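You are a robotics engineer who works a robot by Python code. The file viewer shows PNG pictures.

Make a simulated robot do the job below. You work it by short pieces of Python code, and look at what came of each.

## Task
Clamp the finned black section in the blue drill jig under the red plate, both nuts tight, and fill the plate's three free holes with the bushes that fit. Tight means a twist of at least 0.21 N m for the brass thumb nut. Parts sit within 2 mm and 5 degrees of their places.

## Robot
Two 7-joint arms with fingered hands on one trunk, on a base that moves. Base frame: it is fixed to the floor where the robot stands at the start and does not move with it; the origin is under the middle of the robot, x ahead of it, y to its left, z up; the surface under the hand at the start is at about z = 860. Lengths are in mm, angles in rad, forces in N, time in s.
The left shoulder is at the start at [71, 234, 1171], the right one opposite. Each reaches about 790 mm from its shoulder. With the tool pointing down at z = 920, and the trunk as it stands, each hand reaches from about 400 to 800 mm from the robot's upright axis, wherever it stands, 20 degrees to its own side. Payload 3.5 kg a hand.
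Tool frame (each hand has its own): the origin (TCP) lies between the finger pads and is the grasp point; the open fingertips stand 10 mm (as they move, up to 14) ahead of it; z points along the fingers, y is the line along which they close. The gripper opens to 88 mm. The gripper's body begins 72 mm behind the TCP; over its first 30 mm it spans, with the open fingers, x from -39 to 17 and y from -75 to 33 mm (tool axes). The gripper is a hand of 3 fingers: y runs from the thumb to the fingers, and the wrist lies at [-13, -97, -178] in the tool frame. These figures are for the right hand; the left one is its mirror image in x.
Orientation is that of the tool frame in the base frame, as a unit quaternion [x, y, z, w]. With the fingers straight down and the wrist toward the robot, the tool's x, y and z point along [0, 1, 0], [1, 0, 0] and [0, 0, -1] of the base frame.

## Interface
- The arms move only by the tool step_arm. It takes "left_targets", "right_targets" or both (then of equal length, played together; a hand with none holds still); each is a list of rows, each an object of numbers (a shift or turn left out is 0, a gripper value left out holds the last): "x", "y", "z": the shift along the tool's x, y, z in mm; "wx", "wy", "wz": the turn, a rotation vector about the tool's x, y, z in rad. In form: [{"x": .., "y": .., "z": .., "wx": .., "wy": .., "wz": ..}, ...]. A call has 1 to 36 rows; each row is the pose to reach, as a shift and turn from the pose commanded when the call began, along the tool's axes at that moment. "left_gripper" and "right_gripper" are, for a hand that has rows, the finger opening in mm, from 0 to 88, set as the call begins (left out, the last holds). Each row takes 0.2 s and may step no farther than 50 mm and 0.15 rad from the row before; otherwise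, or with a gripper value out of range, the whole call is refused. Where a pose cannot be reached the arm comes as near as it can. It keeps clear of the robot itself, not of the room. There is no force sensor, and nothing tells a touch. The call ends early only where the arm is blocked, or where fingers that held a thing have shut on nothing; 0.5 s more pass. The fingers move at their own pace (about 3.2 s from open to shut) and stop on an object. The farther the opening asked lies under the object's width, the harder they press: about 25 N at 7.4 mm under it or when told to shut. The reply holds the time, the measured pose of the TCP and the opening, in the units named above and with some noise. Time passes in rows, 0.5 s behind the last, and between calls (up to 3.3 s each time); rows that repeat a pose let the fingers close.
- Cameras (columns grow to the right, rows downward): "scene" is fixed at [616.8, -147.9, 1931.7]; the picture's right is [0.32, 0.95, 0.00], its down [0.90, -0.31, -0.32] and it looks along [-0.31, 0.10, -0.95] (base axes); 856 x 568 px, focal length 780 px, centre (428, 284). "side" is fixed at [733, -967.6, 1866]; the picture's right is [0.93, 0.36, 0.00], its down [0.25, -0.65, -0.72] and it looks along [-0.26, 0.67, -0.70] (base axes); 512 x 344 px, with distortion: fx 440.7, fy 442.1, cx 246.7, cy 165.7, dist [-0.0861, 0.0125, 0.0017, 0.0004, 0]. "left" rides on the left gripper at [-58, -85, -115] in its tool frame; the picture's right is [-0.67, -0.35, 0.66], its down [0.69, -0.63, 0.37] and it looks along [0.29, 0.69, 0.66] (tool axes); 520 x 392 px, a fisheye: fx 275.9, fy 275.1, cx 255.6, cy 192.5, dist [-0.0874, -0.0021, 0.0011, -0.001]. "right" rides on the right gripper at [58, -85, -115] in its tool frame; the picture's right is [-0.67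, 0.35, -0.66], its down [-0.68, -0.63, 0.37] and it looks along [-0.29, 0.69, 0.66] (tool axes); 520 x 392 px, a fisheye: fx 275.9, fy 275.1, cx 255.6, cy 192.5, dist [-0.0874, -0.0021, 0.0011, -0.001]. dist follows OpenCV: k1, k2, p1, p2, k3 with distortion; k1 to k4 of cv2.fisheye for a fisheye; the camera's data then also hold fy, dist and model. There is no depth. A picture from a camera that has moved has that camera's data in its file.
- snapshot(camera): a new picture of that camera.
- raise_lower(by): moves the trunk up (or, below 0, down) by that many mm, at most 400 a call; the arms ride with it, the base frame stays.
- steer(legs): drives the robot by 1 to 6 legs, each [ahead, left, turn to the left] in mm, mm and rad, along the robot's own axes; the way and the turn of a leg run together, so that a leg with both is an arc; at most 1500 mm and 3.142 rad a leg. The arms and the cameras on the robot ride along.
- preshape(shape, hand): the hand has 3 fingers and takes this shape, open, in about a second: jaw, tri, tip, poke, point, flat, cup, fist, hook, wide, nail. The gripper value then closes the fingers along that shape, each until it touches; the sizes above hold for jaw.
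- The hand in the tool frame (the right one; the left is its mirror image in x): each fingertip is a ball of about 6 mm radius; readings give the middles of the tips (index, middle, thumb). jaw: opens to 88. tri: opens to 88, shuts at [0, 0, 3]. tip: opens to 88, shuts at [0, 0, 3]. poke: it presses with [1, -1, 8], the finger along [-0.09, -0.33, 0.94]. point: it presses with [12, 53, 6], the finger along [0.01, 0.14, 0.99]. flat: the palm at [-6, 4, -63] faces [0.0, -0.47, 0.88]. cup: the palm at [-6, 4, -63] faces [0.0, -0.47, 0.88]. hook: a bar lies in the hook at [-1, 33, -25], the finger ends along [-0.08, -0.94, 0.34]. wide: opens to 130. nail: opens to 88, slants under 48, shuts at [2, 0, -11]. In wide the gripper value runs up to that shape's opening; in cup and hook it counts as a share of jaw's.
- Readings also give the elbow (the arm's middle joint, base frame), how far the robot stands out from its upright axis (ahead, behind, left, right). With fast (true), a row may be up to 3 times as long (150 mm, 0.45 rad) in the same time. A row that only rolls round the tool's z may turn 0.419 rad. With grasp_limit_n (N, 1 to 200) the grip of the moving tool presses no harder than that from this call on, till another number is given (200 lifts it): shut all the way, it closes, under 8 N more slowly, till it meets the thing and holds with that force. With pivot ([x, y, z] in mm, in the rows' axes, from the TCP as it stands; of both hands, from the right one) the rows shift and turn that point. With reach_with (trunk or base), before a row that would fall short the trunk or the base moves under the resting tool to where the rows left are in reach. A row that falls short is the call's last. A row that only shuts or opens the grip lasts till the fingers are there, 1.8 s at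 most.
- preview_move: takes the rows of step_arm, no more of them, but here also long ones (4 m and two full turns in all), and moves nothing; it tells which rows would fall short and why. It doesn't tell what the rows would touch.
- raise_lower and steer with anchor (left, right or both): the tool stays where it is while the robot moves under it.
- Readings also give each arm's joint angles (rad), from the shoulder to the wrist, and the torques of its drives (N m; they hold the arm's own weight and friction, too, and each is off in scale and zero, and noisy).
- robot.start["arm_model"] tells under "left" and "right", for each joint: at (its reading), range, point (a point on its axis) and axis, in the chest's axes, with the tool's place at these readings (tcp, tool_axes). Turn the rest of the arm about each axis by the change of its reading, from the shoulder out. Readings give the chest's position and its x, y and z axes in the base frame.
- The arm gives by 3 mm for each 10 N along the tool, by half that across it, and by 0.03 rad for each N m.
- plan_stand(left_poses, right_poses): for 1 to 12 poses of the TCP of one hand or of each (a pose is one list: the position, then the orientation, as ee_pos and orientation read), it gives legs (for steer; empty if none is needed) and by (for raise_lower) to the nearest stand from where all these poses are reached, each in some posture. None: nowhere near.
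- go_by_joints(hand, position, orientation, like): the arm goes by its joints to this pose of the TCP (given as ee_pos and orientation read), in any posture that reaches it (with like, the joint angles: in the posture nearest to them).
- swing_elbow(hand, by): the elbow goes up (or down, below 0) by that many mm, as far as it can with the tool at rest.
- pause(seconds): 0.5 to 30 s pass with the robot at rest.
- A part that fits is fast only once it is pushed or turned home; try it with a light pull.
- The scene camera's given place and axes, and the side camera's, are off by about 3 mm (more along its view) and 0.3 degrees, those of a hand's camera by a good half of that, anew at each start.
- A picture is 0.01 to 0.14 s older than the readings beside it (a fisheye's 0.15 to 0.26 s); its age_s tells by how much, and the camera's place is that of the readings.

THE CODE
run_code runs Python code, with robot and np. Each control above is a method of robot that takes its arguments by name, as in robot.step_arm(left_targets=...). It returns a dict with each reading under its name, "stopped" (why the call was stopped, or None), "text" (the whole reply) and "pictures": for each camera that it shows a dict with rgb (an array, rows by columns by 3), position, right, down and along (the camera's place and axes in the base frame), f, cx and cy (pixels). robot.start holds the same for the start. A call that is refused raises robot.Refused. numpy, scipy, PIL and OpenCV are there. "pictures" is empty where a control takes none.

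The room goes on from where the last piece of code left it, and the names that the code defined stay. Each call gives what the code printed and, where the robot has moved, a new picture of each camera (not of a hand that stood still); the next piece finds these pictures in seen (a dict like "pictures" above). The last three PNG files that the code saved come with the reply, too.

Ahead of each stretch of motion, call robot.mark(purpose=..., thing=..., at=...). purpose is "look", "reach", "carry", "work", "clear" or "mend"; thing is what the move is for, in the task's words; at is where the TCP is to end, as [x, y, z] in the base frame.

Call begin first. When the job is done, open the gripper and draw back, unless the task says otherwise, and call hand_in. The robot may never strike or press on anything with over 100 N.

Request:
begin()

```text
The code runs in /workdir/runs/start0.
time: 0.0
left_ee_pos: [504.9, 73.6, 1117.8]
left_orientation: [0.707, 0.707, -0.001, 0.0]
left_opening: 87.5
left_shape: jaw
left_fingertips: [[-4.8, 49.0, 1.9], [9.2, 49.8, 2.7], [0.3, -50.1, 0.5]]
left_joint angles: [1.607, 0.824, -0.89, 1.911, 1.892, -2.213, 2.073]
left_joint torques: [13.13, 3.22, 5.51, -0.23, -0.28, -0.08, -0.01]
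left_elbow: [349.6, 351.0, 1198.9]
right_ee_pos: [381.8, -270.5, 1155.2]
right_orientation: [0.706, 0.708, 0.0, 0.0]
right_opening: 87.7
right_shape: jaw
right_fingertips: [[5.3, 48.9, 2.4], [-8.6, 49.9, 3.1], [-0.1, -50.2, 1.0]]
right_joint angles: [1.269, 1.745, -0.478, 2.367, 2.189, -1.794, 1.621]
right_joint torques: [4.62, 5.81, 4.2, -2.11, -0.28, 0.0, 0.04]
right_elbow: [134.7, -517.1, 1254.5]
trunk travel left (down, up): [-235.0, 220.0]
robot x, y, heading: [-1.5, 0.9, -0.001]
stands out: [568.0, 230.0, 417.0, 585.0]
chest position: [12.3, -1.8, 1157.0]
chest axes: [[0.9914, 0.0001, -0.1311], [0.0, 1.0, 0.0008], [0.1311, -0.0008, 0.9914]]
at 0 s; pictures: scene, right, left, side
```

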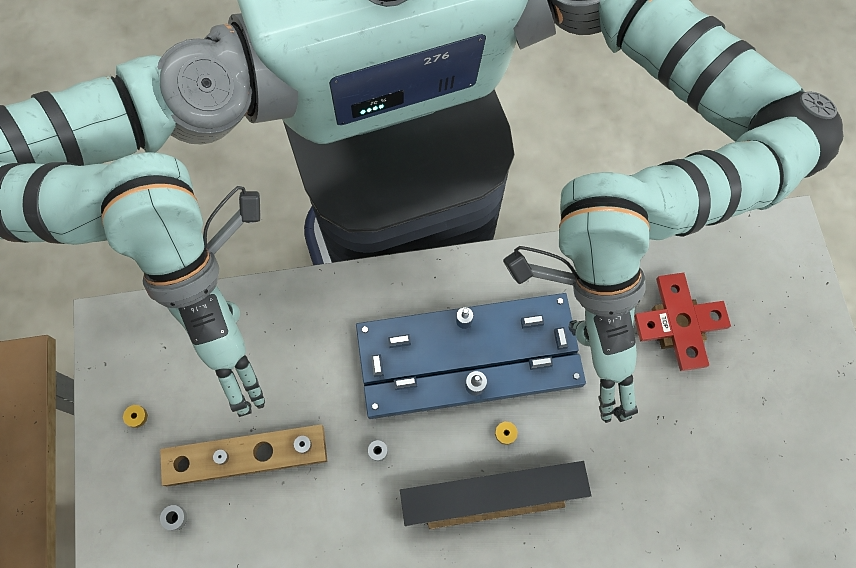

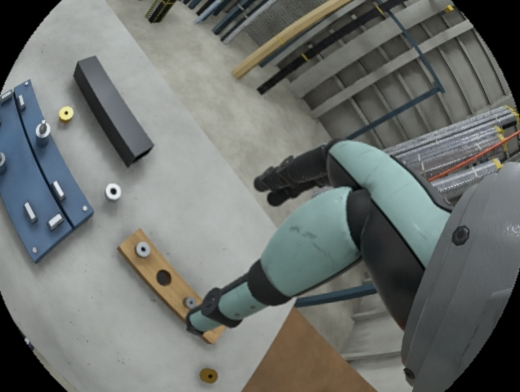

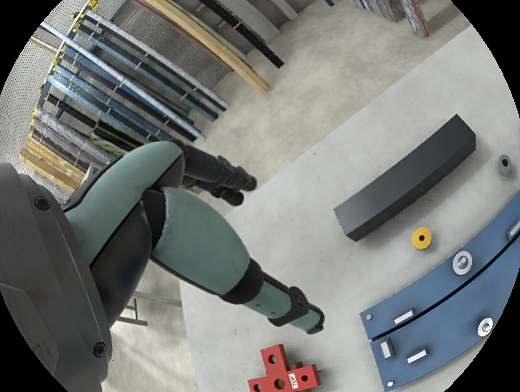

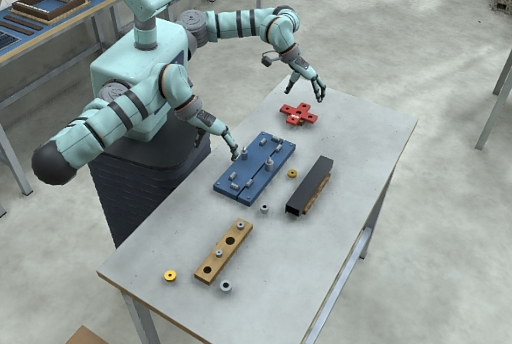

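```python
import cv2, numpy as np
from PIL import Image
print(robot.start.keys())
P=robot.start['pictures']
for k,v in P.items():
    print(k,{a:b for a,b in v.items() if a!='rgb'})
def crop(pic,box,s,name):
    im=Image.fromarray(pic['rgb'] if isinstance(pic,dict) else pic).crop(box)
    im=im.resize((im.width*s,im.height*s),Image.BICUBIC); im.save(name)
crop(P['scene'],(340,270,620,550),4,'a.png')
crop(P['scene'],(110,380,410,560),4,'b.png')
crop(P['scene'],(610,250,760,390),7,'c.png')
print(robot.start['arm_model'])
```

```text
dict_keys(['stopped', 'text', 'time', 'left_ee_pos', 'left_orientation', 'left_opening', 'left_shape', 'left_fingertips', 'left_joint angles', 'left_joint torques', 'left_elbow', 'right_ee_pos', 'right_orientation', 'right_opening', 'right_shape', 'right_fingertips', 'right_joint angles', 'right_joint torques', 'right_elbow', 'trunk travel left (down, up)', 'robot x, y, heading', 'stands out', 'chest position', 'chest axes', 'pictures', 'arm_model'])
scene {'position': array([ 616.8, -147.9, 1931.7]), 'right': array([0.3233, 0.9463, 0.    ]), 'down': array([ 0.8954, -0.3059, -0.3236]), 'along': array([-0.3062,  0.1046, -0.9462]), 'f': 780.3, 'cx': 428.0, 'cy': 284.0, 'age_s': 0.094}
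right {'position': array([ 297.6, -212.5, 1270.5]), 'right': array([ 0.3504, -0.6687,  0.6558]), 'down': array([-0.6283, -0.6871, -0.3649]), 'along': array([ 0.6946, -0.2842, -0.661 ]), 'f': 275.9, 'cx': 255.6, 'cy': 192.5, 'fy': 275.1, 'dist': array([-0.0874, -0.0021,  0.0011, -0.001 ]), 'model': 'fisheye', 'age_s': 0.223}
left {'position': array([ 420.4,   15.2, 1234.6]), 'right': array([-0.349 , -0.6704, -0.6548]), 'down': array([-0.6308,  0.6849, -0.365 ]), 'along': array([ 0.6931,  0.2856, -0.6619]), 'f': 275.9, 'cx': 255.6, 'cy': 192.5, 'fy': 275.1, 'dist': array([-0.0874, -0.0021,  0.0011, -0.001 ]), 'model': 'fisheye', 'age_s': 0.252}
side {'position': array([ 733. , -967.6, 1866. ]), 'right': array([0.9314, 0.364 , 0.    ]), 'down': array([ 0.2545, -0.6511, -0.7151]), 'along': array([-0.2603,  0.666 , -0.6991]), 'f': 440.7, 'cx': 246.7, 'cy': 165.7, 'fy': 442.1, 'dist': array([-0.0861,  0.0125,  0.0017,  0.0004,  0.    ]), 'model': 'radial', 'age_s': 0.082}
{'left': {'at': [1.60675, 0.82362, -0.88959, 1.91096, 1.89124, -2.21238, 2.07363], 'range': [[-1.15192, 2.96706], [-0.40143, 2.56563], [-2.56563, 2.56563], [0.03491, 2.51327], [-2.86234, 2.86234], [-2.86234, 2.86234], [-3.00197, 3.00197]], 'point': [[36.7, 174.0, 0.7], [56.5, 235.3, 20.5], [134.7, 277.6, 36.7], [327.5, 352.3, 86.6], [359.6, 271.0, 126.0], [370.2, 88.0, 190.8], [408.9, 88.0, 151.7]], 'axis': [[0.0007, -0.9556, -0.2947], [-0.0386, -0.2945, 0.9549], [-0.865, -0.4685, -0.1795], [0.345, -0.2957, -0.8908], [-0.0548, 0.9411, -0.3336], [-0.8916, 0.4167, -0.1774], [-0.7024, 0.0005, 0.7118]], 'slides': [False, False, False, False, False, False, False], 'tcp': [489.8, 75.2, 27.4], 'tool_axes': [[-0.0004, 1.0, -0.001], [0.9912, 0.0005, 0.1326], [0.1326, -0.001, -0.9912]]}, 'right': {'at': [1.26903, 1.74603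, -0.47805, 2.36736, 2.18952, -1.79437, 1.62228], 'range': [[-1.15192, 2.96706], [-0.40143, 2.56563], [-2.56563, 2.56563], [0.03491, 2.51327], [-2.86234, 2.86234], [-2.86234, 2.86234], [-3.00197, 3.00197]], 'point': [[36.6, -172.0, 1.0], [55.6, -235.3, 14.5], [66.2, -321.9, 37.9], [111.3, -516.3, 111.7], [165.0, -450.5, 156.3], [243.5, -281.1, 210.6], [282.1, -281.2, 171.5]], 'axis': [[-0.0009, -0.9551, 0.2963], [-0.2947, -0.2829, -0.9128], [0.1181, -0.9586, 0.259], [-0.7063, 0.1023, 0.7004], [0.4036, 0.8711, 0.2798], [0.9668, 0.0455, 0.2513], [0.7024, -0.0005, -0.7118]], 'slides': [False, False, False, False, False, False, False], 'tcp': [363.0, -268.6, 47.2], 'tool_axes': [[-0.0007, 1.0, -0.0014], [0.9912, 0.0009, 0.1326], [0.1326, -0.0013, -0.9912]]}}
at 0 s; pictures: a.png, b.png, c.png
```

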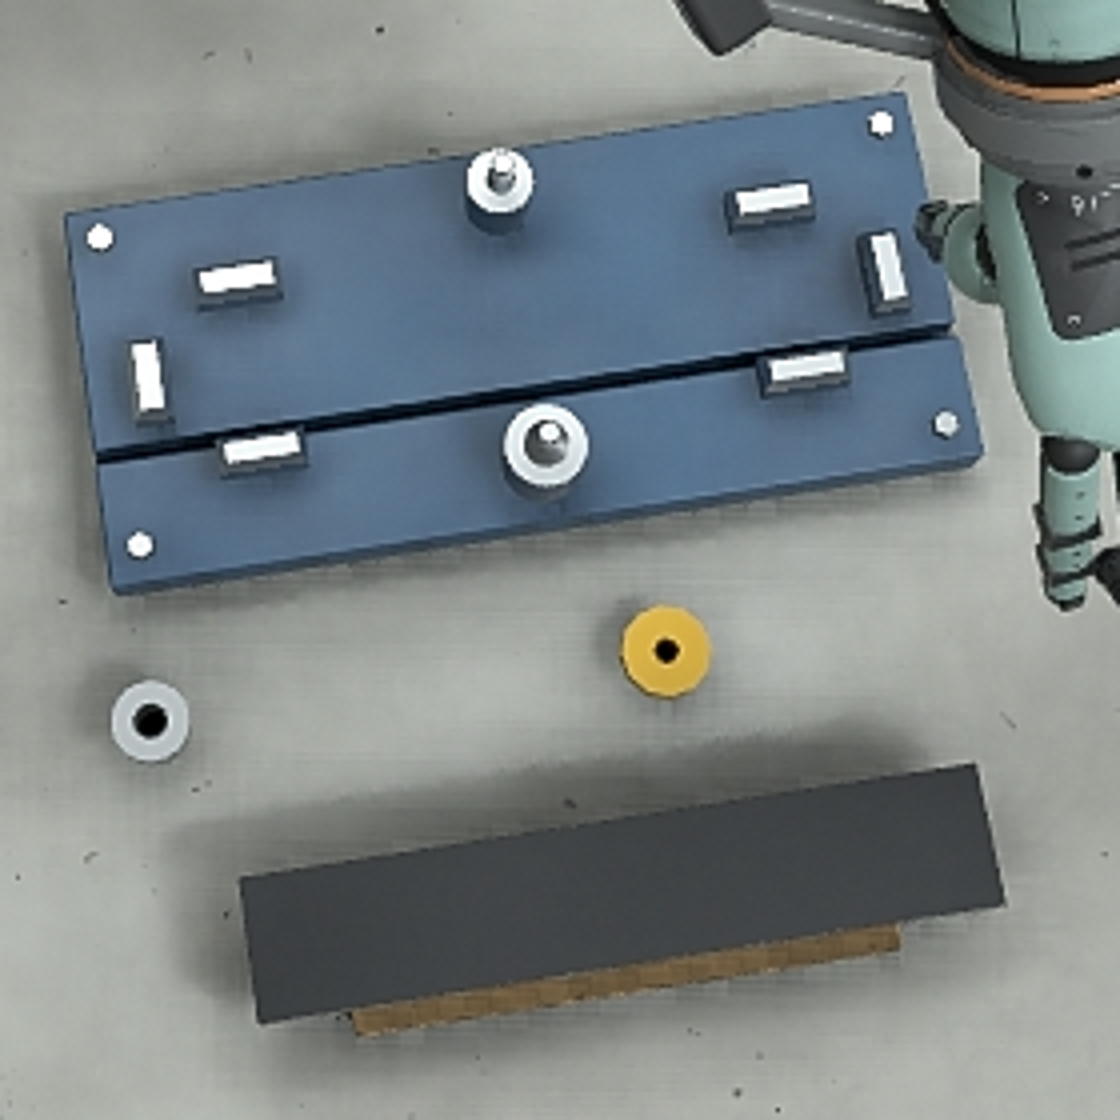

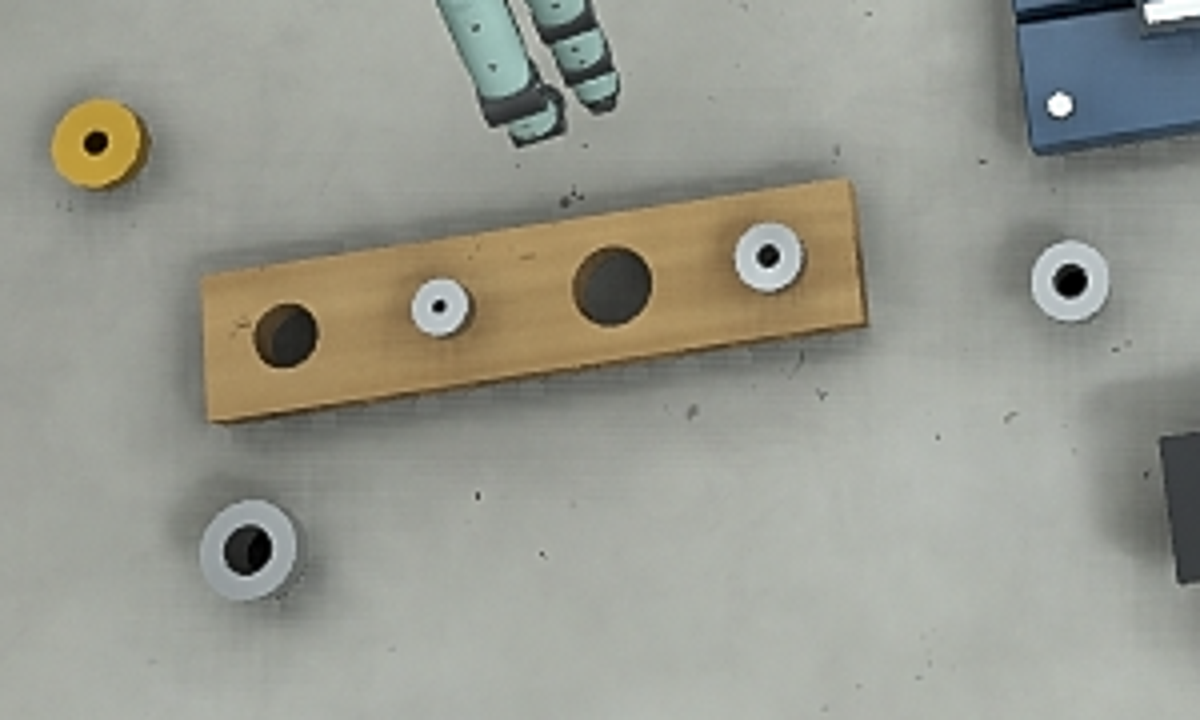

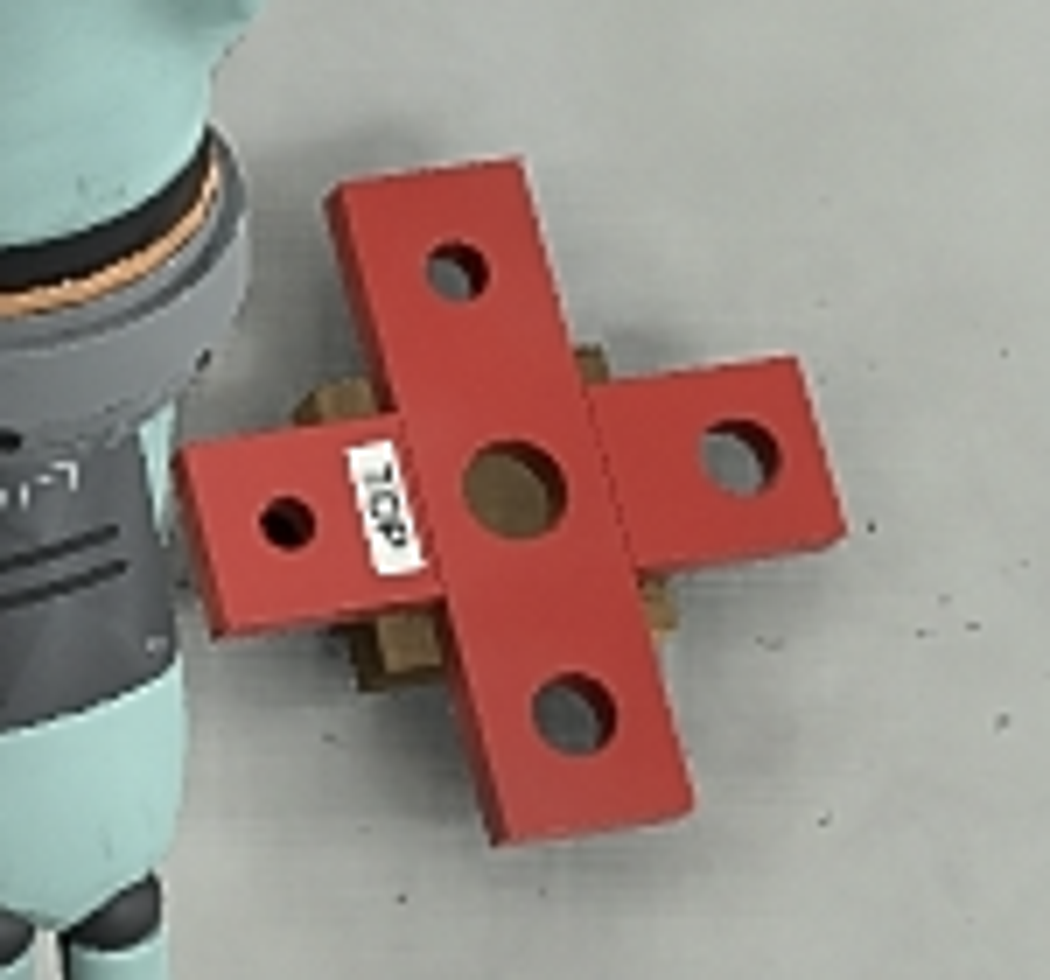

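```python
crop(P['side'],(200,90,350,230),8,'a.png')
crop(P['right'],(0,40,240,392),4,'b.png')
crop(P['left'],(230,100,520,392),4,'c.png')
```

```text
at 0 s; pictures: a.png, b.png, c.png
```

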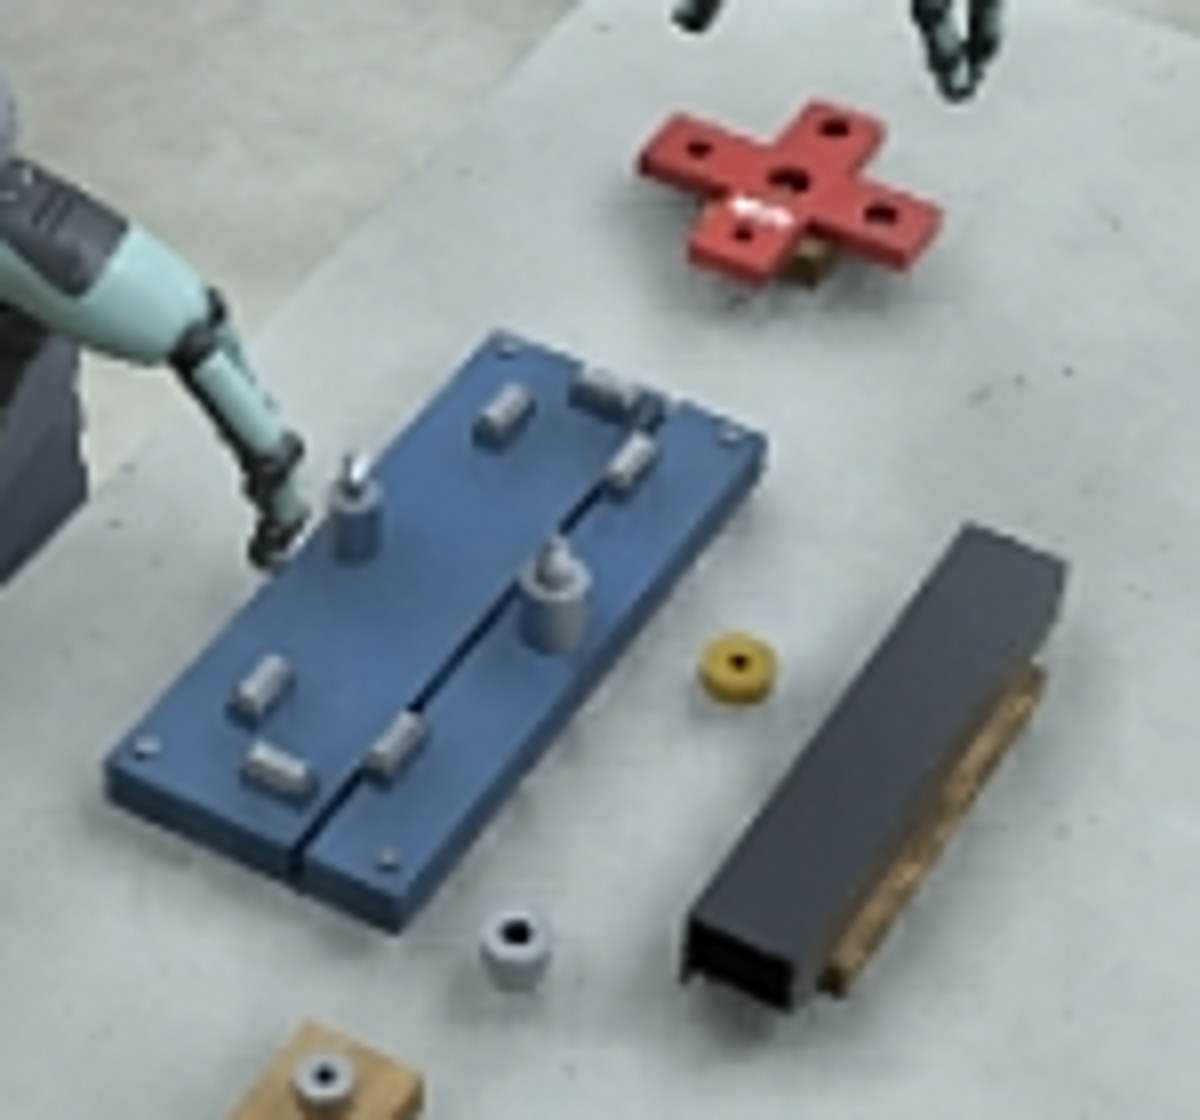

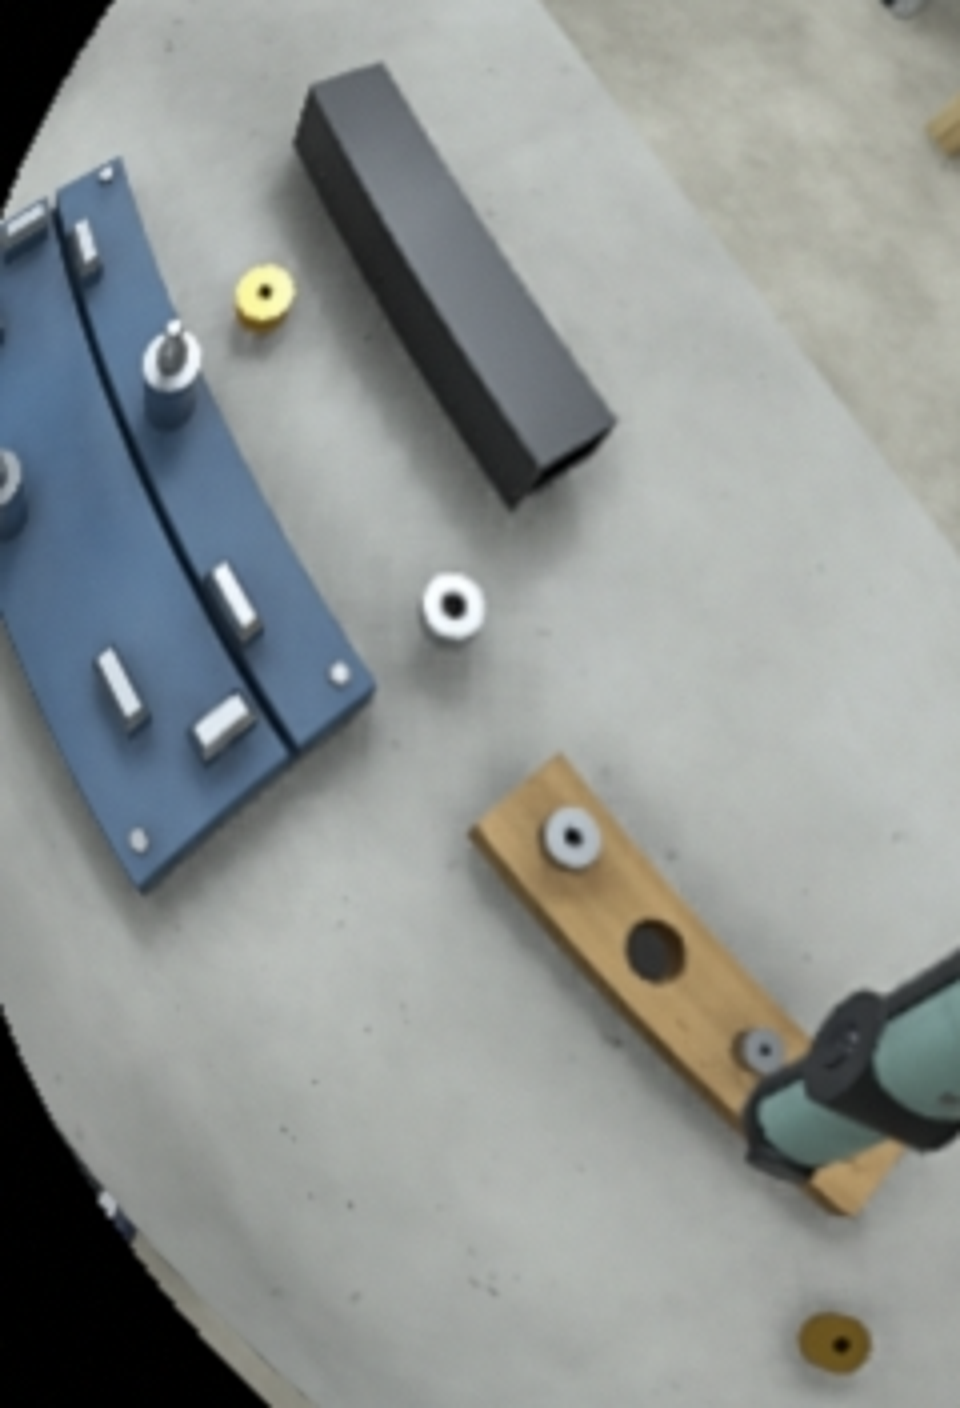

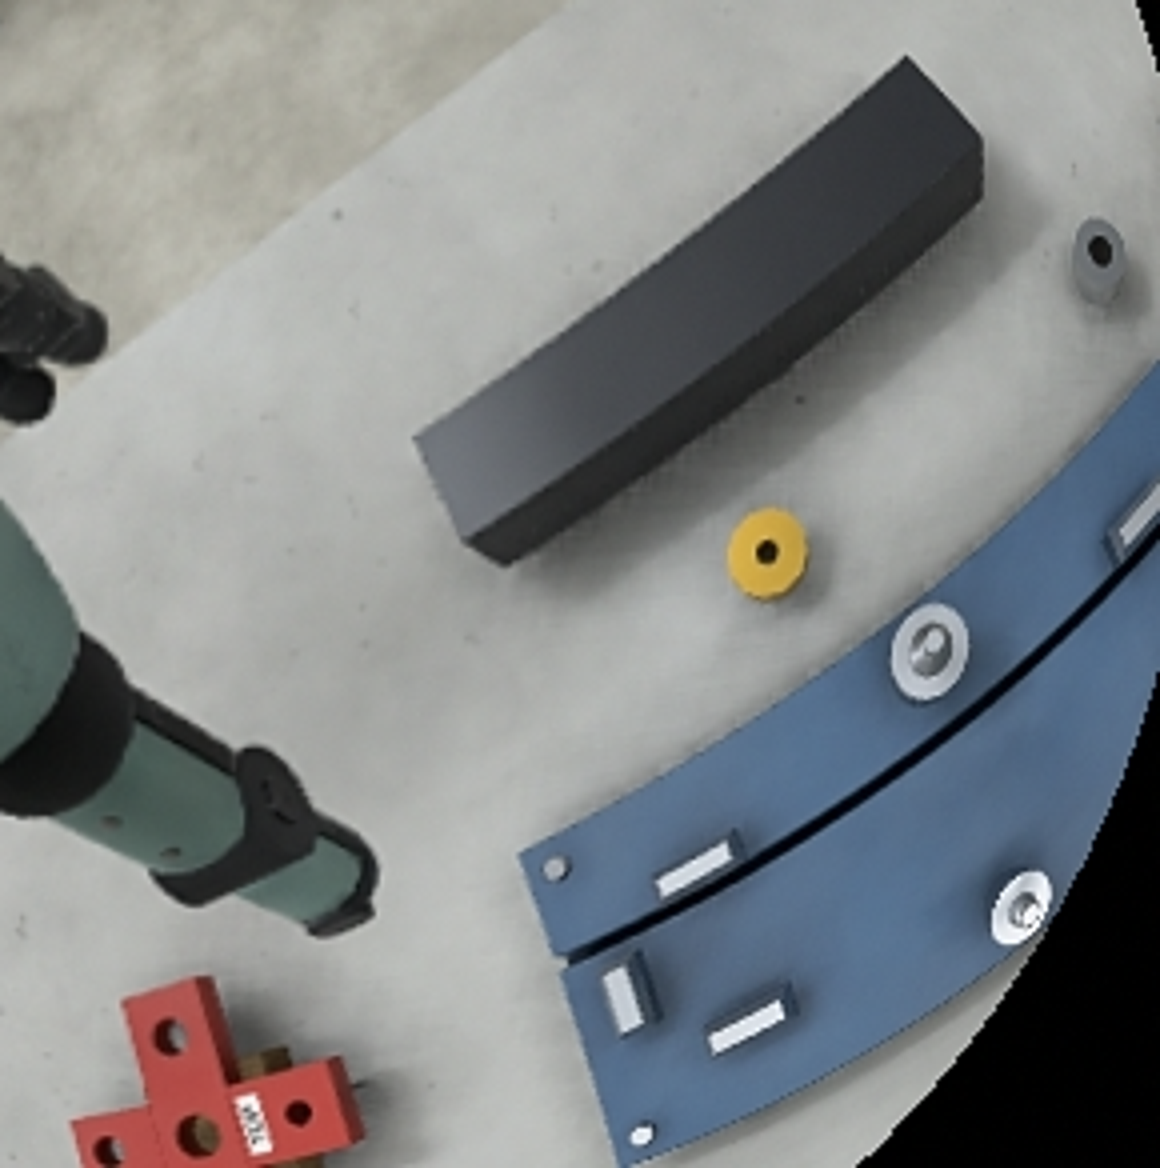

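```python
from scipy.spatial.transform import Rotation as Rot
from scipy.optimize import least_squares
np.set_printoptions(precision=2,suppress=True,linewidth=160)
def avg(cam,n=8):
    ims=[];ps=[]
    for i in range(n):
        r=robot.snapshot(camera=cam); p=r['pictures'][cam]; ims.append(p['rgb'].astype(np.float32)); ps.append(p)
    q=dict(p); q['f32']=np.mean(ims,0); q['rgb']=np.clip(q['f32']+.5,0,255).astype(np.uint8)
    for k in ('position','right','down','along'):
        q[k]=np.mean([pp[k] for pp in ps],0)
    q['sd']=np.std([pp['position'] for pp in ps],0)
    return q,r
A0={}
for c in ('scene','side','left','right'):
    A0[c],r=avg(c,10); print(c,A0[c]['position'],A0[c]['sd'],r.get('time'))
print(r['text'])
def camR(p):
    R=np.array([p['right'],p['down'],p['along']]).T
    u,s,vt=np.linalg.svd(R); return u@vt
def proj(p,X):
    X=np.atleast_2d(np.array(X,float)); c=(X-p['position'])@camR(p)
    fx=p['f'];fy=p.get('fy',fx); m=p.get('model')
    if m=='fisheye':
        r=np.hypot(c[:,0],c[:,1])+1e-12; th=np.arctan2(r,c[:,2]);k=p['dist']
        td=th*(1+k[0]*th**2+k[1]*th**4+k[2]*th**6+k[3]*th**8)
        x=c[:,0]/r*td;y=c[:,1]/r*td
    else:
        x=c[:,0]/c[:,2];y=c[:,1]/c[:,2]
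        if m=='radial':
            k1,k2,p1,p2,k3=p['dist'];r2=x*x+y*y;g=1+k1*r2+k2*r2*r2+k3*r2**3
            x,y=x*g+2*p1*x*y+p2*(r2+2*x*x),y*g+p1*(r2+2*y*y)+2*p2*x*y
    return np.stack([p['cx']+fx*x,p['cy']+fy*y],1)
def ray(p,uv):
    uv=np.atleast_2d(np.array(uv,float));fx=p['f'];fy=p.get('fy',fx);m=p.get('model')
    x=(uv[:,0]-p['cx'])/fx;y=(uv[:,1]-p['cy'])/fy
    if m=='fisheye':
        td=np.hypot(x,y)+1e-12;th=td.copy();k=p['dist']
        for i in range(30): th=td/(1+k[0]*th**2+k[1]*th**4+k[2]*th**6+k[3]*th**8)
        d=np.stack([x/td*np.sin(th),y/td*np.sin(th),np.cos(th)],1)
    else:
        if m=='radial':
            K=np.array([[fx,0,p['cx']],[0,fy,p['cy']],[0,0,1]])
            u=cv2.undistortPoints(uv.reshape(-1,1,2),K,np.array(p['dist'])).reshape(-1,2);x,y=u[:,0],u[:,1]
        d=np.stack([x,y,np.ones_like(x)],1);d/=np.linalg.norm(d,axis=1)[:,None]
    return d@camR(p).T
def onz(p,uv,z):
    d=ray(p,uv);t=(z-p['position'][2])/d[:,2]
    return p['position']+d*t[:,None]
def tri(obs):
    Am=np.zeros((3,3));b=np.zeros(3)
    for p,uv in obs:
        d=ray(p,uv)[0];M=np.eye(3)-np.outer(d,d);Am+=M;b+=M@p['position']
    X=np.linalg.solve(Am,b)
    return X,[np.round(proj(p,X)[0]-uv,2) for p,uv in obs]
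def gcrop(pic,box,s,name,gamma=1.0,pts=None):
    a=(pic['f32'] if 'f32' in pic else pic['rgb']).astype(np.float32)
    a=a[box[1]:box[3],box[0]:box[2]]
    a=cv2.resize(a,None,fx=s,fy=s,interpolation=cv2.INTER_CUBIC)
    a=(np.clip(a/255,0,1)**gamma*255).astype(np.uint8).copy()
    if pts is not None:
        for u,v in pts:
            cv2.circle(a,(int(round((u-box[0])*s-.5)),int(round((v-box[1])*s-.5))),1,(0,255,0),-1)
    Image.fromarray(a).save(name)
gcrop(A0['side'],(270,145,345,225),14,'a.png',0.55)
gcrop(A0['side'],(150,195,280,300),9,'b.png',0.8)
gcrop(A0['right'],(60,45,165,175),9,'c.png',0.55)
```

```text
scene [ 616.8 -147.9 1931.7] [0. 0. 0.] None
side [ 733.  -967.6 1866. ] [0. 0. 0.] None
left [ 420.4   15.2 1234.6] [0. 0. 0.] None
right [ 297.6 -212.5 1270.5] [0. 0. 0.] None
taken
at 0 s; pictures: a.png, b.png, c.png
```

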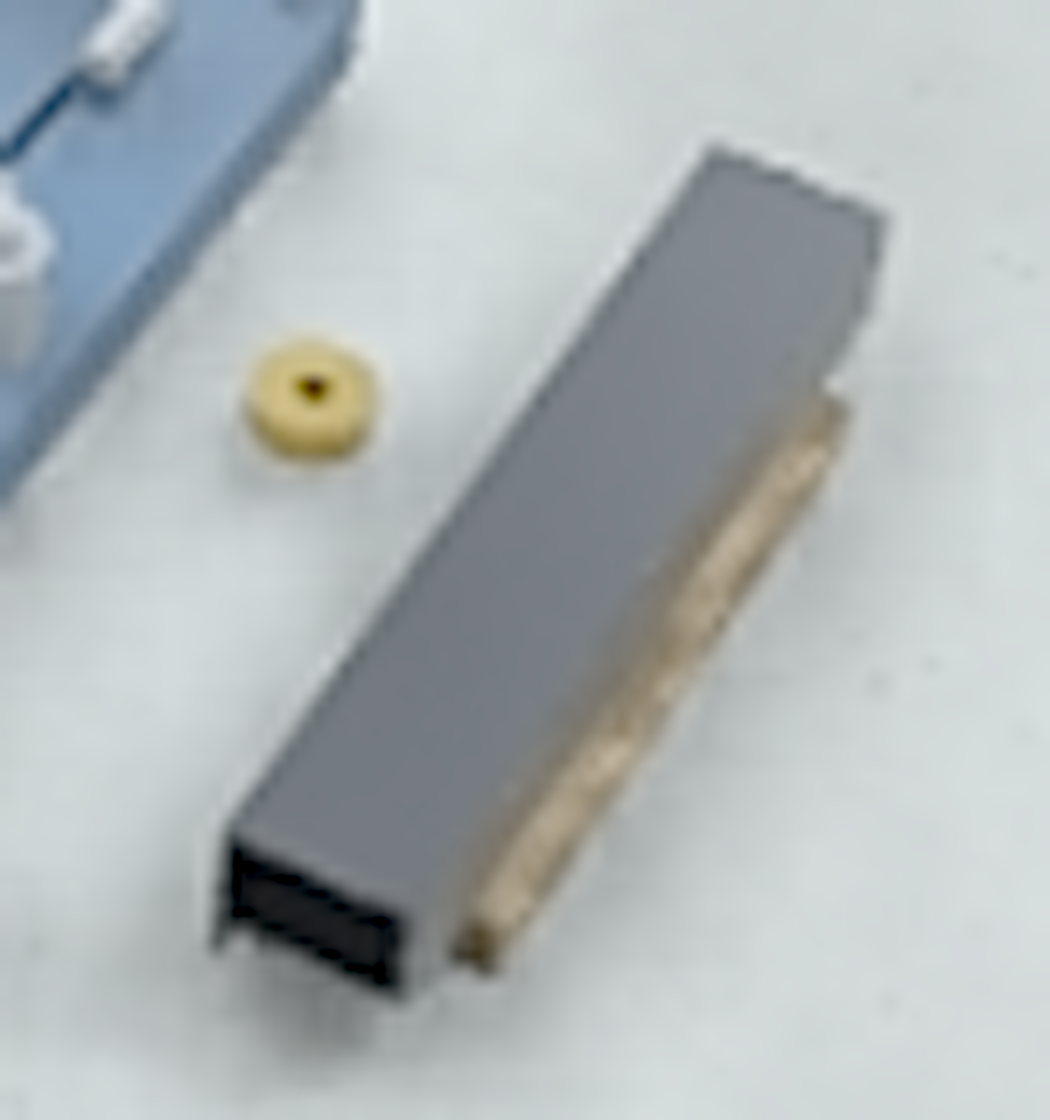

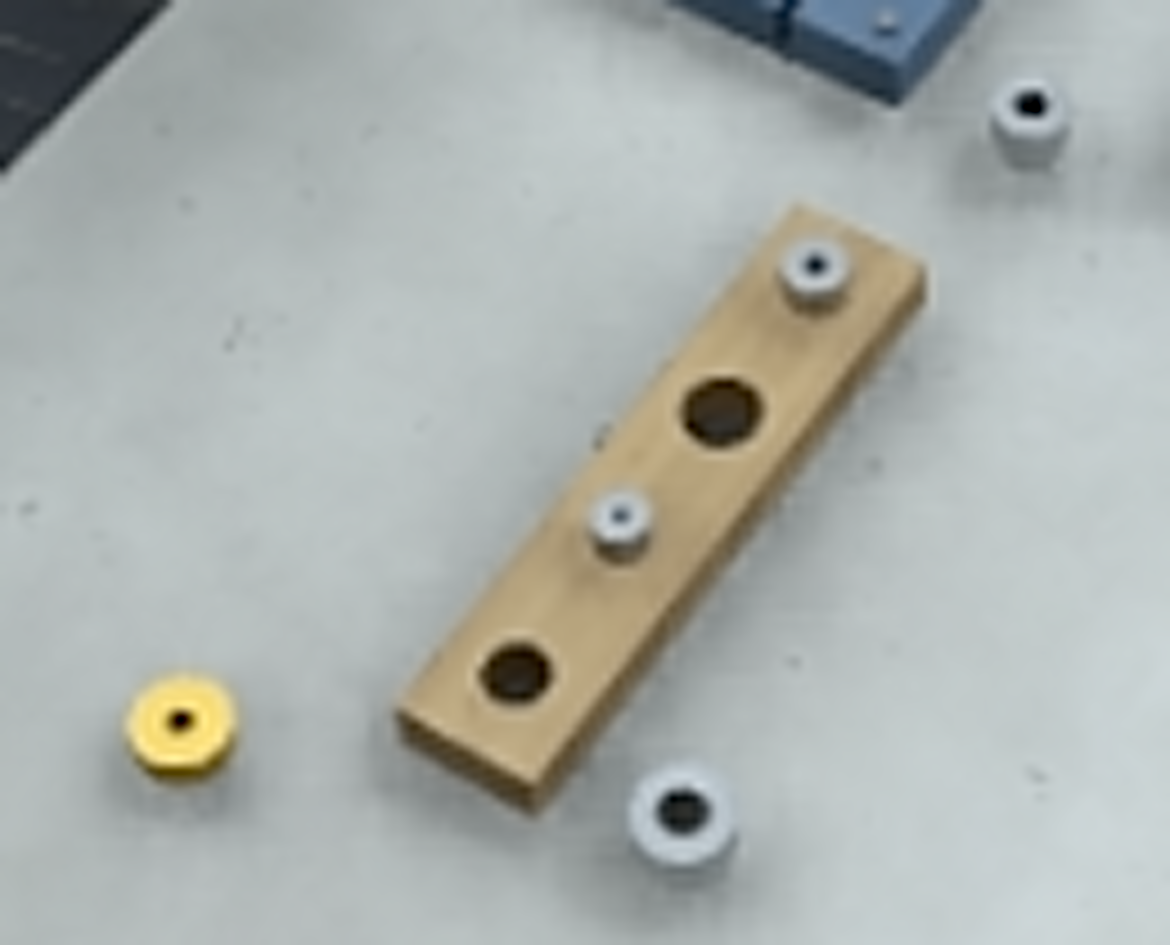

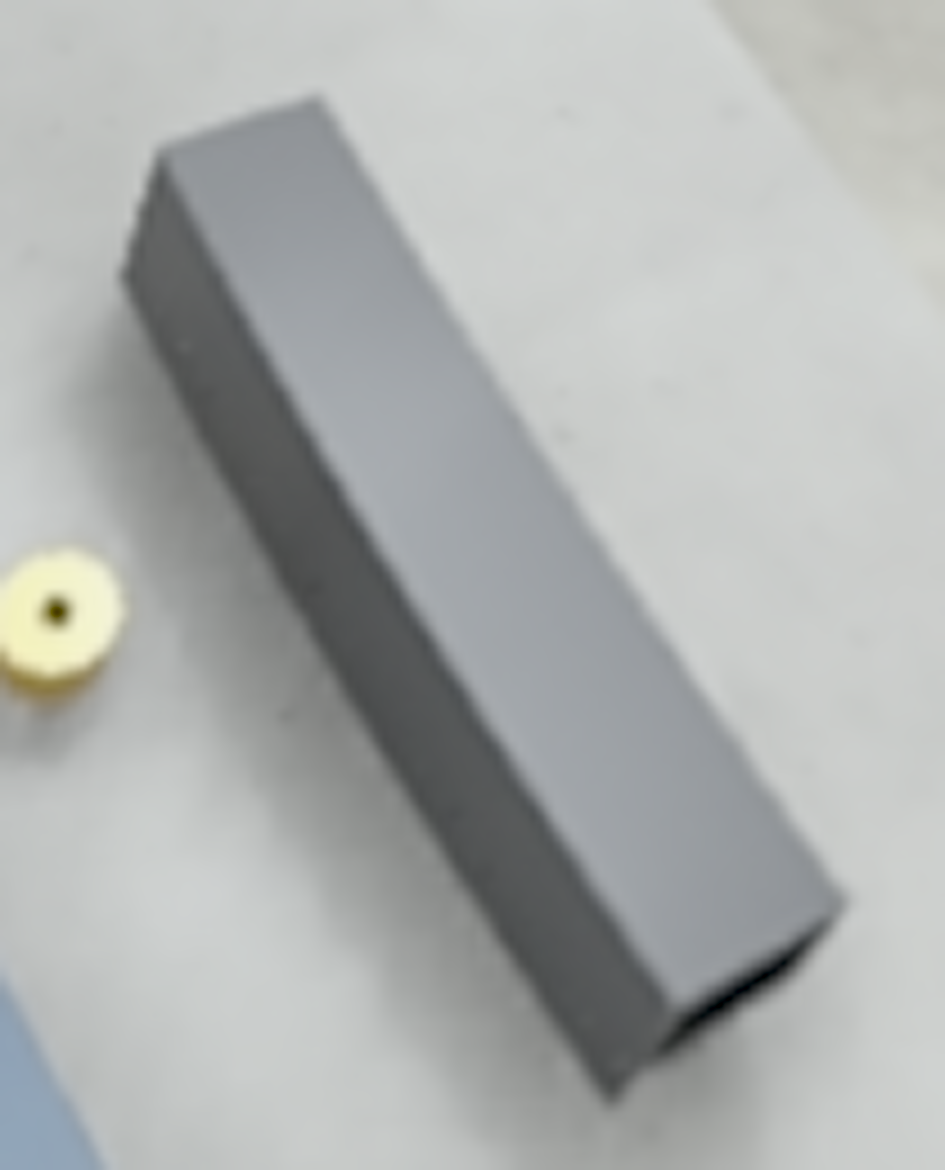

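```python
def cv(box,s,d): return {k:np.array([box[0]+v[0]/s,box[1]+v[1]/s]) for k,v in d.items()}
O={'scene':{},'right':{},'left':{},'side':{}}
O['scene'].update(cv((340,270),4,dict(bNR=(99,237),bNL=(881,123),bFR=(140,545),bFL=(945,424),nut1=(666,651),bu3=(150,720),sNR=(240,878),sNL=(975,763),sFL=(1005,904),sFR=(258,1024),stN=(502,159),stF=(549,432),poN=(499,181),poF=(546,446))))
O['scene'].update(cv((110,380),4,dict(nut2=(96,142),bu1=(439,306),bu2=(768,256),bu4=(248,550),rk4=(613,286),rk3=(286,335))))
O['scene'].update(cv((610,250),7,dict(hN=(457,271),hC=(514,489),hF=(574,713),hR=(287,522),hL=(740,457))))
O['right'].update(cv((0,40),4,dict(bFL=(105,174),bFR=(340,673),bNR=(138,839),nut1=(265,291),bu3=(454,604),bu2=(573,836),bu1=(765,1050),nut2=(841,1345),rk4=(655,950),stF=(174,327),poF=(172,360))))
O['right'].update(cv((60,45),9,dict(sNL=(162,150),sFL=(320,95),sFR=(848,900),sNR=(677,1010),fR=(612,1105),fL=(122,275))))
O['left'].update(cv((230,100),4,dict(sFL=(414,438),sNL=(465,541),fL=(505,567),sFR=(907,56),sNR=(984,140),fR=(983,197),nut1=(766,552),bu3=(1100,250),bFL=(554,868),bNL=(642,1134),poF=(930,651),stF=(933,640),poN=(1022,907),stN=(1032,915),hF=(171,1036),hC=(198,1135),hR=(298,1112),hL=(108,1150))))
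O['side'].update(cv((200,90),8,dict(bNR=(147,745),bNL=(505,345),bFR=(387,857),bFL=(731,433),nut1=(739,661),bu3=(516,932),hN=(698,149),hC=(789,179),hF=(881,214),hR=(742,234),hL=(834,127),stN=(355,458),stF=(555,543))))
O['side'].update(cv((270,145),14,dict(sNL=(712,145),sFL=(888,212),sNR=(230,830),sFR=(410,912),fR=(215,950))))
O['side'].update(cv((150,195),9,dict(nut2=(181,720),bu1=(620,515),bu2=(815,264),bu4=(683,810),rk4=(721,412),rk3=(516,673))))
def adj(p,d):
    q=dict(p);R=Rot.from_rotvec(d[3:6]).as_matrix()@camR(p)
    q['position']=p['position']+d[:3];q['right'],q['down'],q['along']=R.T
    return q
names=sorted({k for c in O for k in O[c]})
X0={n:tri([(A0[c],O[c][n]) for c in O if n in O[c]]) for n in names}
for n in names: print(n,X0[n][0],X0[n][1])
cams=list(O)
def res(x):
    r=[]
    for i,c in enumerate(cams):
        d=x[6*i:6*i+6];q=adj(A0[c],d);sp,sa=(3,.005) if c in('scene','side') else (1.7,.003)
        r+=list(d[:3]/sp)+list(d[3:]/sa)
        ns=list(O[c]);Xs=np.array([x[24+3*names.index(n):27+3*names.index(n)] for n in ns])
        r+=list(((proj(q,Xs)-np.array([O[c][n] for n in ns]))/0.3).ravel())
    return np.array(r)
s=least_squares(res,np.r_[np.zeros(24),np.concatenate([X0[n][0] for n in names])],loss='soft_l1',x_scale='jac')
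print(s.cost,len(s.fun))
for i,c in enumerate(cams): print(c,s.x[6*i:6*i+3],np.degrees(s.x[6*i+3:6*i+6]))
X={n:s.x[24+3*i:27+3*i] for i,n in enumerate(names)}
C={c:adj(A0[c],s.x[6*i:6*i+6]) for i,c in enumerate(cams)}
for n in names: print(n,X[n])
```

```text
bFL [471.1  112.48 890.36] [array([-1.15,  1.63]), array([-0.06, -0.13]), array([-0.55,  1.51]), array([ 0.03, -0.13])]
bFR [ 421.9  -157.27  889.27] [array([-0.67,  1.45]), array([-0.91,  0.45]), array([ 0.09, -0.34])]
bNL [364.07 132.44 888.82] [array([-1.25,  1.38]), array([-1.13,  1.75]), array([0.12, 0.04])]
bNR [ 315.69 -137.88  888.91] [array([-0.23,  1.54]), array([-0.77,  0.43]), array([-0.07, -0.24])]
bu1 [ 420.33 -369.41  893.81] [array([-0.89,  1.85]), array([-0.97,  0.51]), array([-0.02, -0.52])]
bu2 [ 439.42 -262.86  894.19] [array([-0.6,  1.6]), array([-0.84,  0.69]), array([ 0.07, -0.46])]
bu3 [ 478.   -172.46  888.72] [array([-1.26,  1.74]), array([-0.17,  0.47]), array([-0.07,  1.1 ]), array([ 0.09, -0.65])]
bu4 [ 472.39 -447.16  881.46] [array([0.3 , 0.66]), array([-0.35, -0.1 ])]
fL [579.41  71.68 872.35] [array([ 0.01, -0.  ]), array([0.  , 0.01])]
fR [ 537.77 -160.98  871.21] [array([0.46, 0.45]), array([-0.71,  0.15]), array([-0.32, -0.19])]
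hC [446.41 282.33 893.95] [array([-0.86,  1.48]), array([-0.72,  1.47]), array([0.17, 0.08])]
hF [491.65 273.96 893.51] [array([-1.1 ,  1.64]), array([-0.74,  1.54]), array([0.16, 0.  ])]
hL [454.95 327.41 894.26] [array([-0.79,  1.48]), array([-0.48,  1.43]), array([0.26, 0.05])]
hN [398.92 294.8  889.29] [array([0.06, 0.11]), array([-0.05, -0.01])]
hR [438.12 237.15 893.64] [array([-0.9 ,  1.54]), array([-0.61,  1.59]), array([0.19, 0.01])]
nut1 [510.81  -2.69 879.76] [array([-1.33,  1.68]), array([-0.21,  0.15]), array([-0.36,  1.22]), array([ 0.04, -0.42])]
nut2 [ 326.33 -469.82  876.91] [array([-1.24,  1.63]), array([-1.02,  0.28]), array([ 0.02, -0.48])]
poF [438.79 -21.82 919.7 ] [array([-1.49,  1.07]), array([-0.26, -0.69]), array([-0.43,  1.23])]
poN [353.41  -6.11 939.13] [array([0.22, 0.4 ]), array([0.26, 0.28])]
rk3 [ 408.81 -421.38  876.8 ] [array([0.28, 0.57]), array([-0.31, -0.1 ])]
rk4 [ 429.98 -315.81  880.62] [array([-0.7 ,  1.66]), array([-0.86,  0.76]), array([ 0.14, -0.49])]
sFL [622.56  65.92 911.18] [array([-1.69,  1.6 ]), array([-0.18, -0.2 ]), array([-0.5 ,  1.18]), array([ 0.  , -0.23])]
sFR [ 580.07 -167.89  911.38] [array([-1.15,  0.9 ]), array([0.05, 0.68]), array([-0.29,  0.79]), array([ 0.18, -0.63])]
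sNL [579.55  73.31 910.6 ] [array([-1.91,  2.12]), array([-0.5 , -0.17]), array([-0.92,  1.1 ]), array([-0.1 , -0.22])]
sNR [ 537.21 -160.21  909.8 ] [array([-1.46,  1.92]), array([-0.3 ,  0.08]), array([-0.97,  0.62]), array([-0.66, -0.55])]
stF [438.97 -21.81 936.79] [array([-1.44,  2.  ]), array([-0.17,  0.81]), array([-0.49,  1.85]), array([ 0.21, -0.71])]
stN [347.51  -5.26 935.83] [array([-1.53,  2.4 ]), array([-1.49,  2.02]), array([-0.44, -0.46])]
21.385079347844794 192
scene [ 1.25 -0.02 -0.54] [-0.18 -0.06 -0.03]
right [-0.27 -1.93 -0.07] [ 0.13 -0.02 -0.03]
left [-0.11  1.21  0.23] [-0.01 -0.05  0.04]
side [0.03 0.97 0.05] [-0.04  0.11 -0.15]
bFL [472.24 111.75 889.93]
bFR [ 423.03 -159.06  890.56]
bNL [366.25 130.39 891.46]
bNR [ 317.08 -140.04  891.54]
bu1 [ 421.07 -370.62  895.44]
bu2 [ 440.36 -264.4   895.69]
bu3 [ 478.92 -173.38  888.31]
bu4 [ 474.43 -449.07  887.01]
fL [581.22  73.34 869.51]
fR [ 537.82 -160.99  870.89]
hC [448.2  279.2  896.57]
hF [493.12 271.57 895.26]
hL [456.8  323.78 897.24]
hN [402.9  288.36 894.81]
hR [439.97 234.19 896.75]
nut1 [511.93  -3.27 879.03]
nut2 [ 327.32 -470.54  878.87]
poF [440.01 -22.32 916.14]
poN [349.58  -6.37 917.35]
rk3 [ 411.3  -423.32  882.51]
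rk4 [ 430.89 -317.18  882.26]
sFL [623.95  65.46 910.49]
sFR [ 581.55 -169.    910.44]
sNL [580.56  73.01 909.94]
sNR [ 537.88 -161.15  909.01]
stF [439.98 -22.37 937.16]
stN [348.95  -6.27 938.71]
at 0 s; pictures: none, as the robot has not moved
```

```python
def ortho(p,cen,z,half,s=10,yaw=0,gamma=1,grid=5):
    hx,hy=(half,half) if np.isscalar(half) else half
    a=(np.arange(int(2*hx*s))+.5)/s-hx; b=(np.arange(int(2*hy*s))+.5)/s-hy
    Aa,Bb=np.meshgrid(a,b,indexing='ij')
    c,sn=np.cos(yaw),np.sin(yaw)
    W=np.stack([cen[0]+c*Aa-sn*Bb,cen[1]+sn*Aa+c*Bb,np.full_like(Aa,z)],-1)
    uv=proj(p,W.reshape(-1,3)).reshape(*Aa.shape,2).astype(np.float32)-.5
    src=p['f32'] if 'f32' in p else p['rgb'].astype(np.float32)
    im=cv2.remap(src,uv[...,0],uv[...,1],cv2.INTER_CUBIC)
    im=(np.clip(im/255,0,1)**gamma*255).astype(np.uint8).copy()
    if grid:
        for x in np.arange(-(hx//grid)*grid,hx,grid):
            for y in np.arange(-(hy//grid)*grid,hy,grid):
                cv2.circle(im,(int((y+hy)*s),int((x+hx)*s)),2 if (x==0 and y==0) else 1,(0,255,0) if (x==0 or y==0) else (0,160,255),-1)
    return im
def save(im,n): Image.fromarray(im).save(n)
yawJ=-np.radians(10.3)
save(np.vstack([np.hstack([ortho(C['scene'],X[n],X[n][2],20) for n in r]) for r in (['bu1','bu2','bu3','bu4'],['hR','hL','hC','nut1'],['hN','hF','poN','poF'])]),'a.png')
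save(ortho(C['scene'],X['hC'],896,75,s=8,yaw=yawJ),'b.png')
Jc=np.mean([X[n] for n in('bFL','bFR','bNL','bNR')],0)
save(ortho(C['scene'],Jc,886,(75,160),s=5,yaw=yawJ,grid=10),'c.png')
def circ(p,cen,z,r0,r1,sign,ch=None,n=72,angs=None):
    src=p['f32'] if 'f32' in p else p['rgb'].astype(np.float32)
    g=src.mean(2) if ch is None else (src@np.array(ch,np.float32))
    cen=np.array(cen[:2],float)
    for it in range(3):
        th=np.linspace(0,2*np.pi,n,endpoint=False) if angs is None else np.radians(np.linspace(angs[0],angs[1],n))
        rr=np.arange(r0,r1,.05)
        W=np.stack([cen[0]+np.outer(np.cos(th),rr),cen[1]+np.outer(np.sin(th),rr),np.full((n,len(rr)),z)],-1)
        uv=proj(p,W.reshape(-1,3))-.5
        from scipy.ndimage import map_coordinates,gaussian_filter1d
        v=map_coordinates(g,[uv[:,1],uv[:,0]],order=3).reshape(n,-1)
        d=gaussian_filter1d(v,6,axis=1,order=1)*sign
        k=d.argmax(1);pts=W[np.arange(n),k,:2]
        f=least_squares(lambda x:np.hypot(*(pts-x[:2]).T)-x[2],[*cen,rr[k].mean()],loss='soft_l1',f_scale=.2)
        cen=f.x[:2]
    return cen,round(2*f.x[2],2),round(float(np.std(f.fun)),2)
for n in ('hR','hL','hC','hN','hF'): print(n,circ(C['scene'],X[n],896,3,13,1,ch=[1,-1,0]),circ(C['scene'],X[n],896,3,13,1,ch=[1,0,0]))
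for n,r in (('bu1',9),('bu2',11),('bu3',13),('bu4',15)): print(n,circ(C['scene'],X[n],X[n][2],r-3,r+3,-1,ch=[0,0,1]),circ(C['scene'],X[n],X[n][2],1,r-3,1))
for n in('nut1','nut2'): print(n,circ(C['scene'],X[n],X[n][2],10,19,-1,ch=[1,0,-1]),circ(C['scene'],X[n],X[n][2],1,9,1))
for n in('rk3','rk4'): print(n,circ(C['scene'],X[n],X[n][2],6,16,1))
```

```text
hR (array([440.04, 234.82]), np.float64(9.71), 0.09) (array([440.14, 234.61]), np.float64(10.59), 0.15)
hL (array([456.54, 324.39]), np.float64(15.37), 0.14) (array([456.49, 324.87]), np.float64(15.06), 0.65)
hC (array([448.39, 279.5 ]), np.float64(20.11), 0.11) (array([448.39, 279.56]), np.float64(20.54), 0.13)
hN (array([403.39, 287.61]), np.float64(11.84), 0.14) (array([403.44, 287.8 ]), np.float64(12.46), 0.12)
hF (array([493.49, 271.27]), np.float64(15.96), 0.25) (array([493.49, 271.3 ]), np.float64(16.46), 0.17)
bu1 (array([ 421.37, -370.36]), np.float64(18.03), 0.15) (array([ 421.2 , -370.53]), np.float64(4.1), 0.12)
bu2 (array([ 440.54, -264.44]), np.float64(21.86), 0.17) (array([ 440.48, -264.46]), np.float64(7.31), 0.15)
bu3 (array([ 479.15, -173.38]), np.float64(25.69), 0.17) (array([ 479.13, -173.37]), np.float64(11.08), 0.16)
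bu4 (array([ 474.51, -449.02]), np.float64(30.75), 0.15) (array([ 474.47, -449.11]), np.float64(15.34), 0.15)
nut1 (array([511.87,  -3.51]), np.float64(29.34), 0.12) (array([511.86,  -3.27]), np.float64(7.84), 0.17)
nut2 (array([ 327.94, -470.28]), np.float64(29.55), 0.16) (array([ 327.82, -470.52]), np.float64(8.08), 0.11)
rk3 (array([ 411.65, -423.41]), np.float64(21.06), 0.15)
rk4 (array([ 430.89, -317.52]), np.float64(26.2), 0.14)
at 0 s; pictures: a.png, b.png, c.png
```

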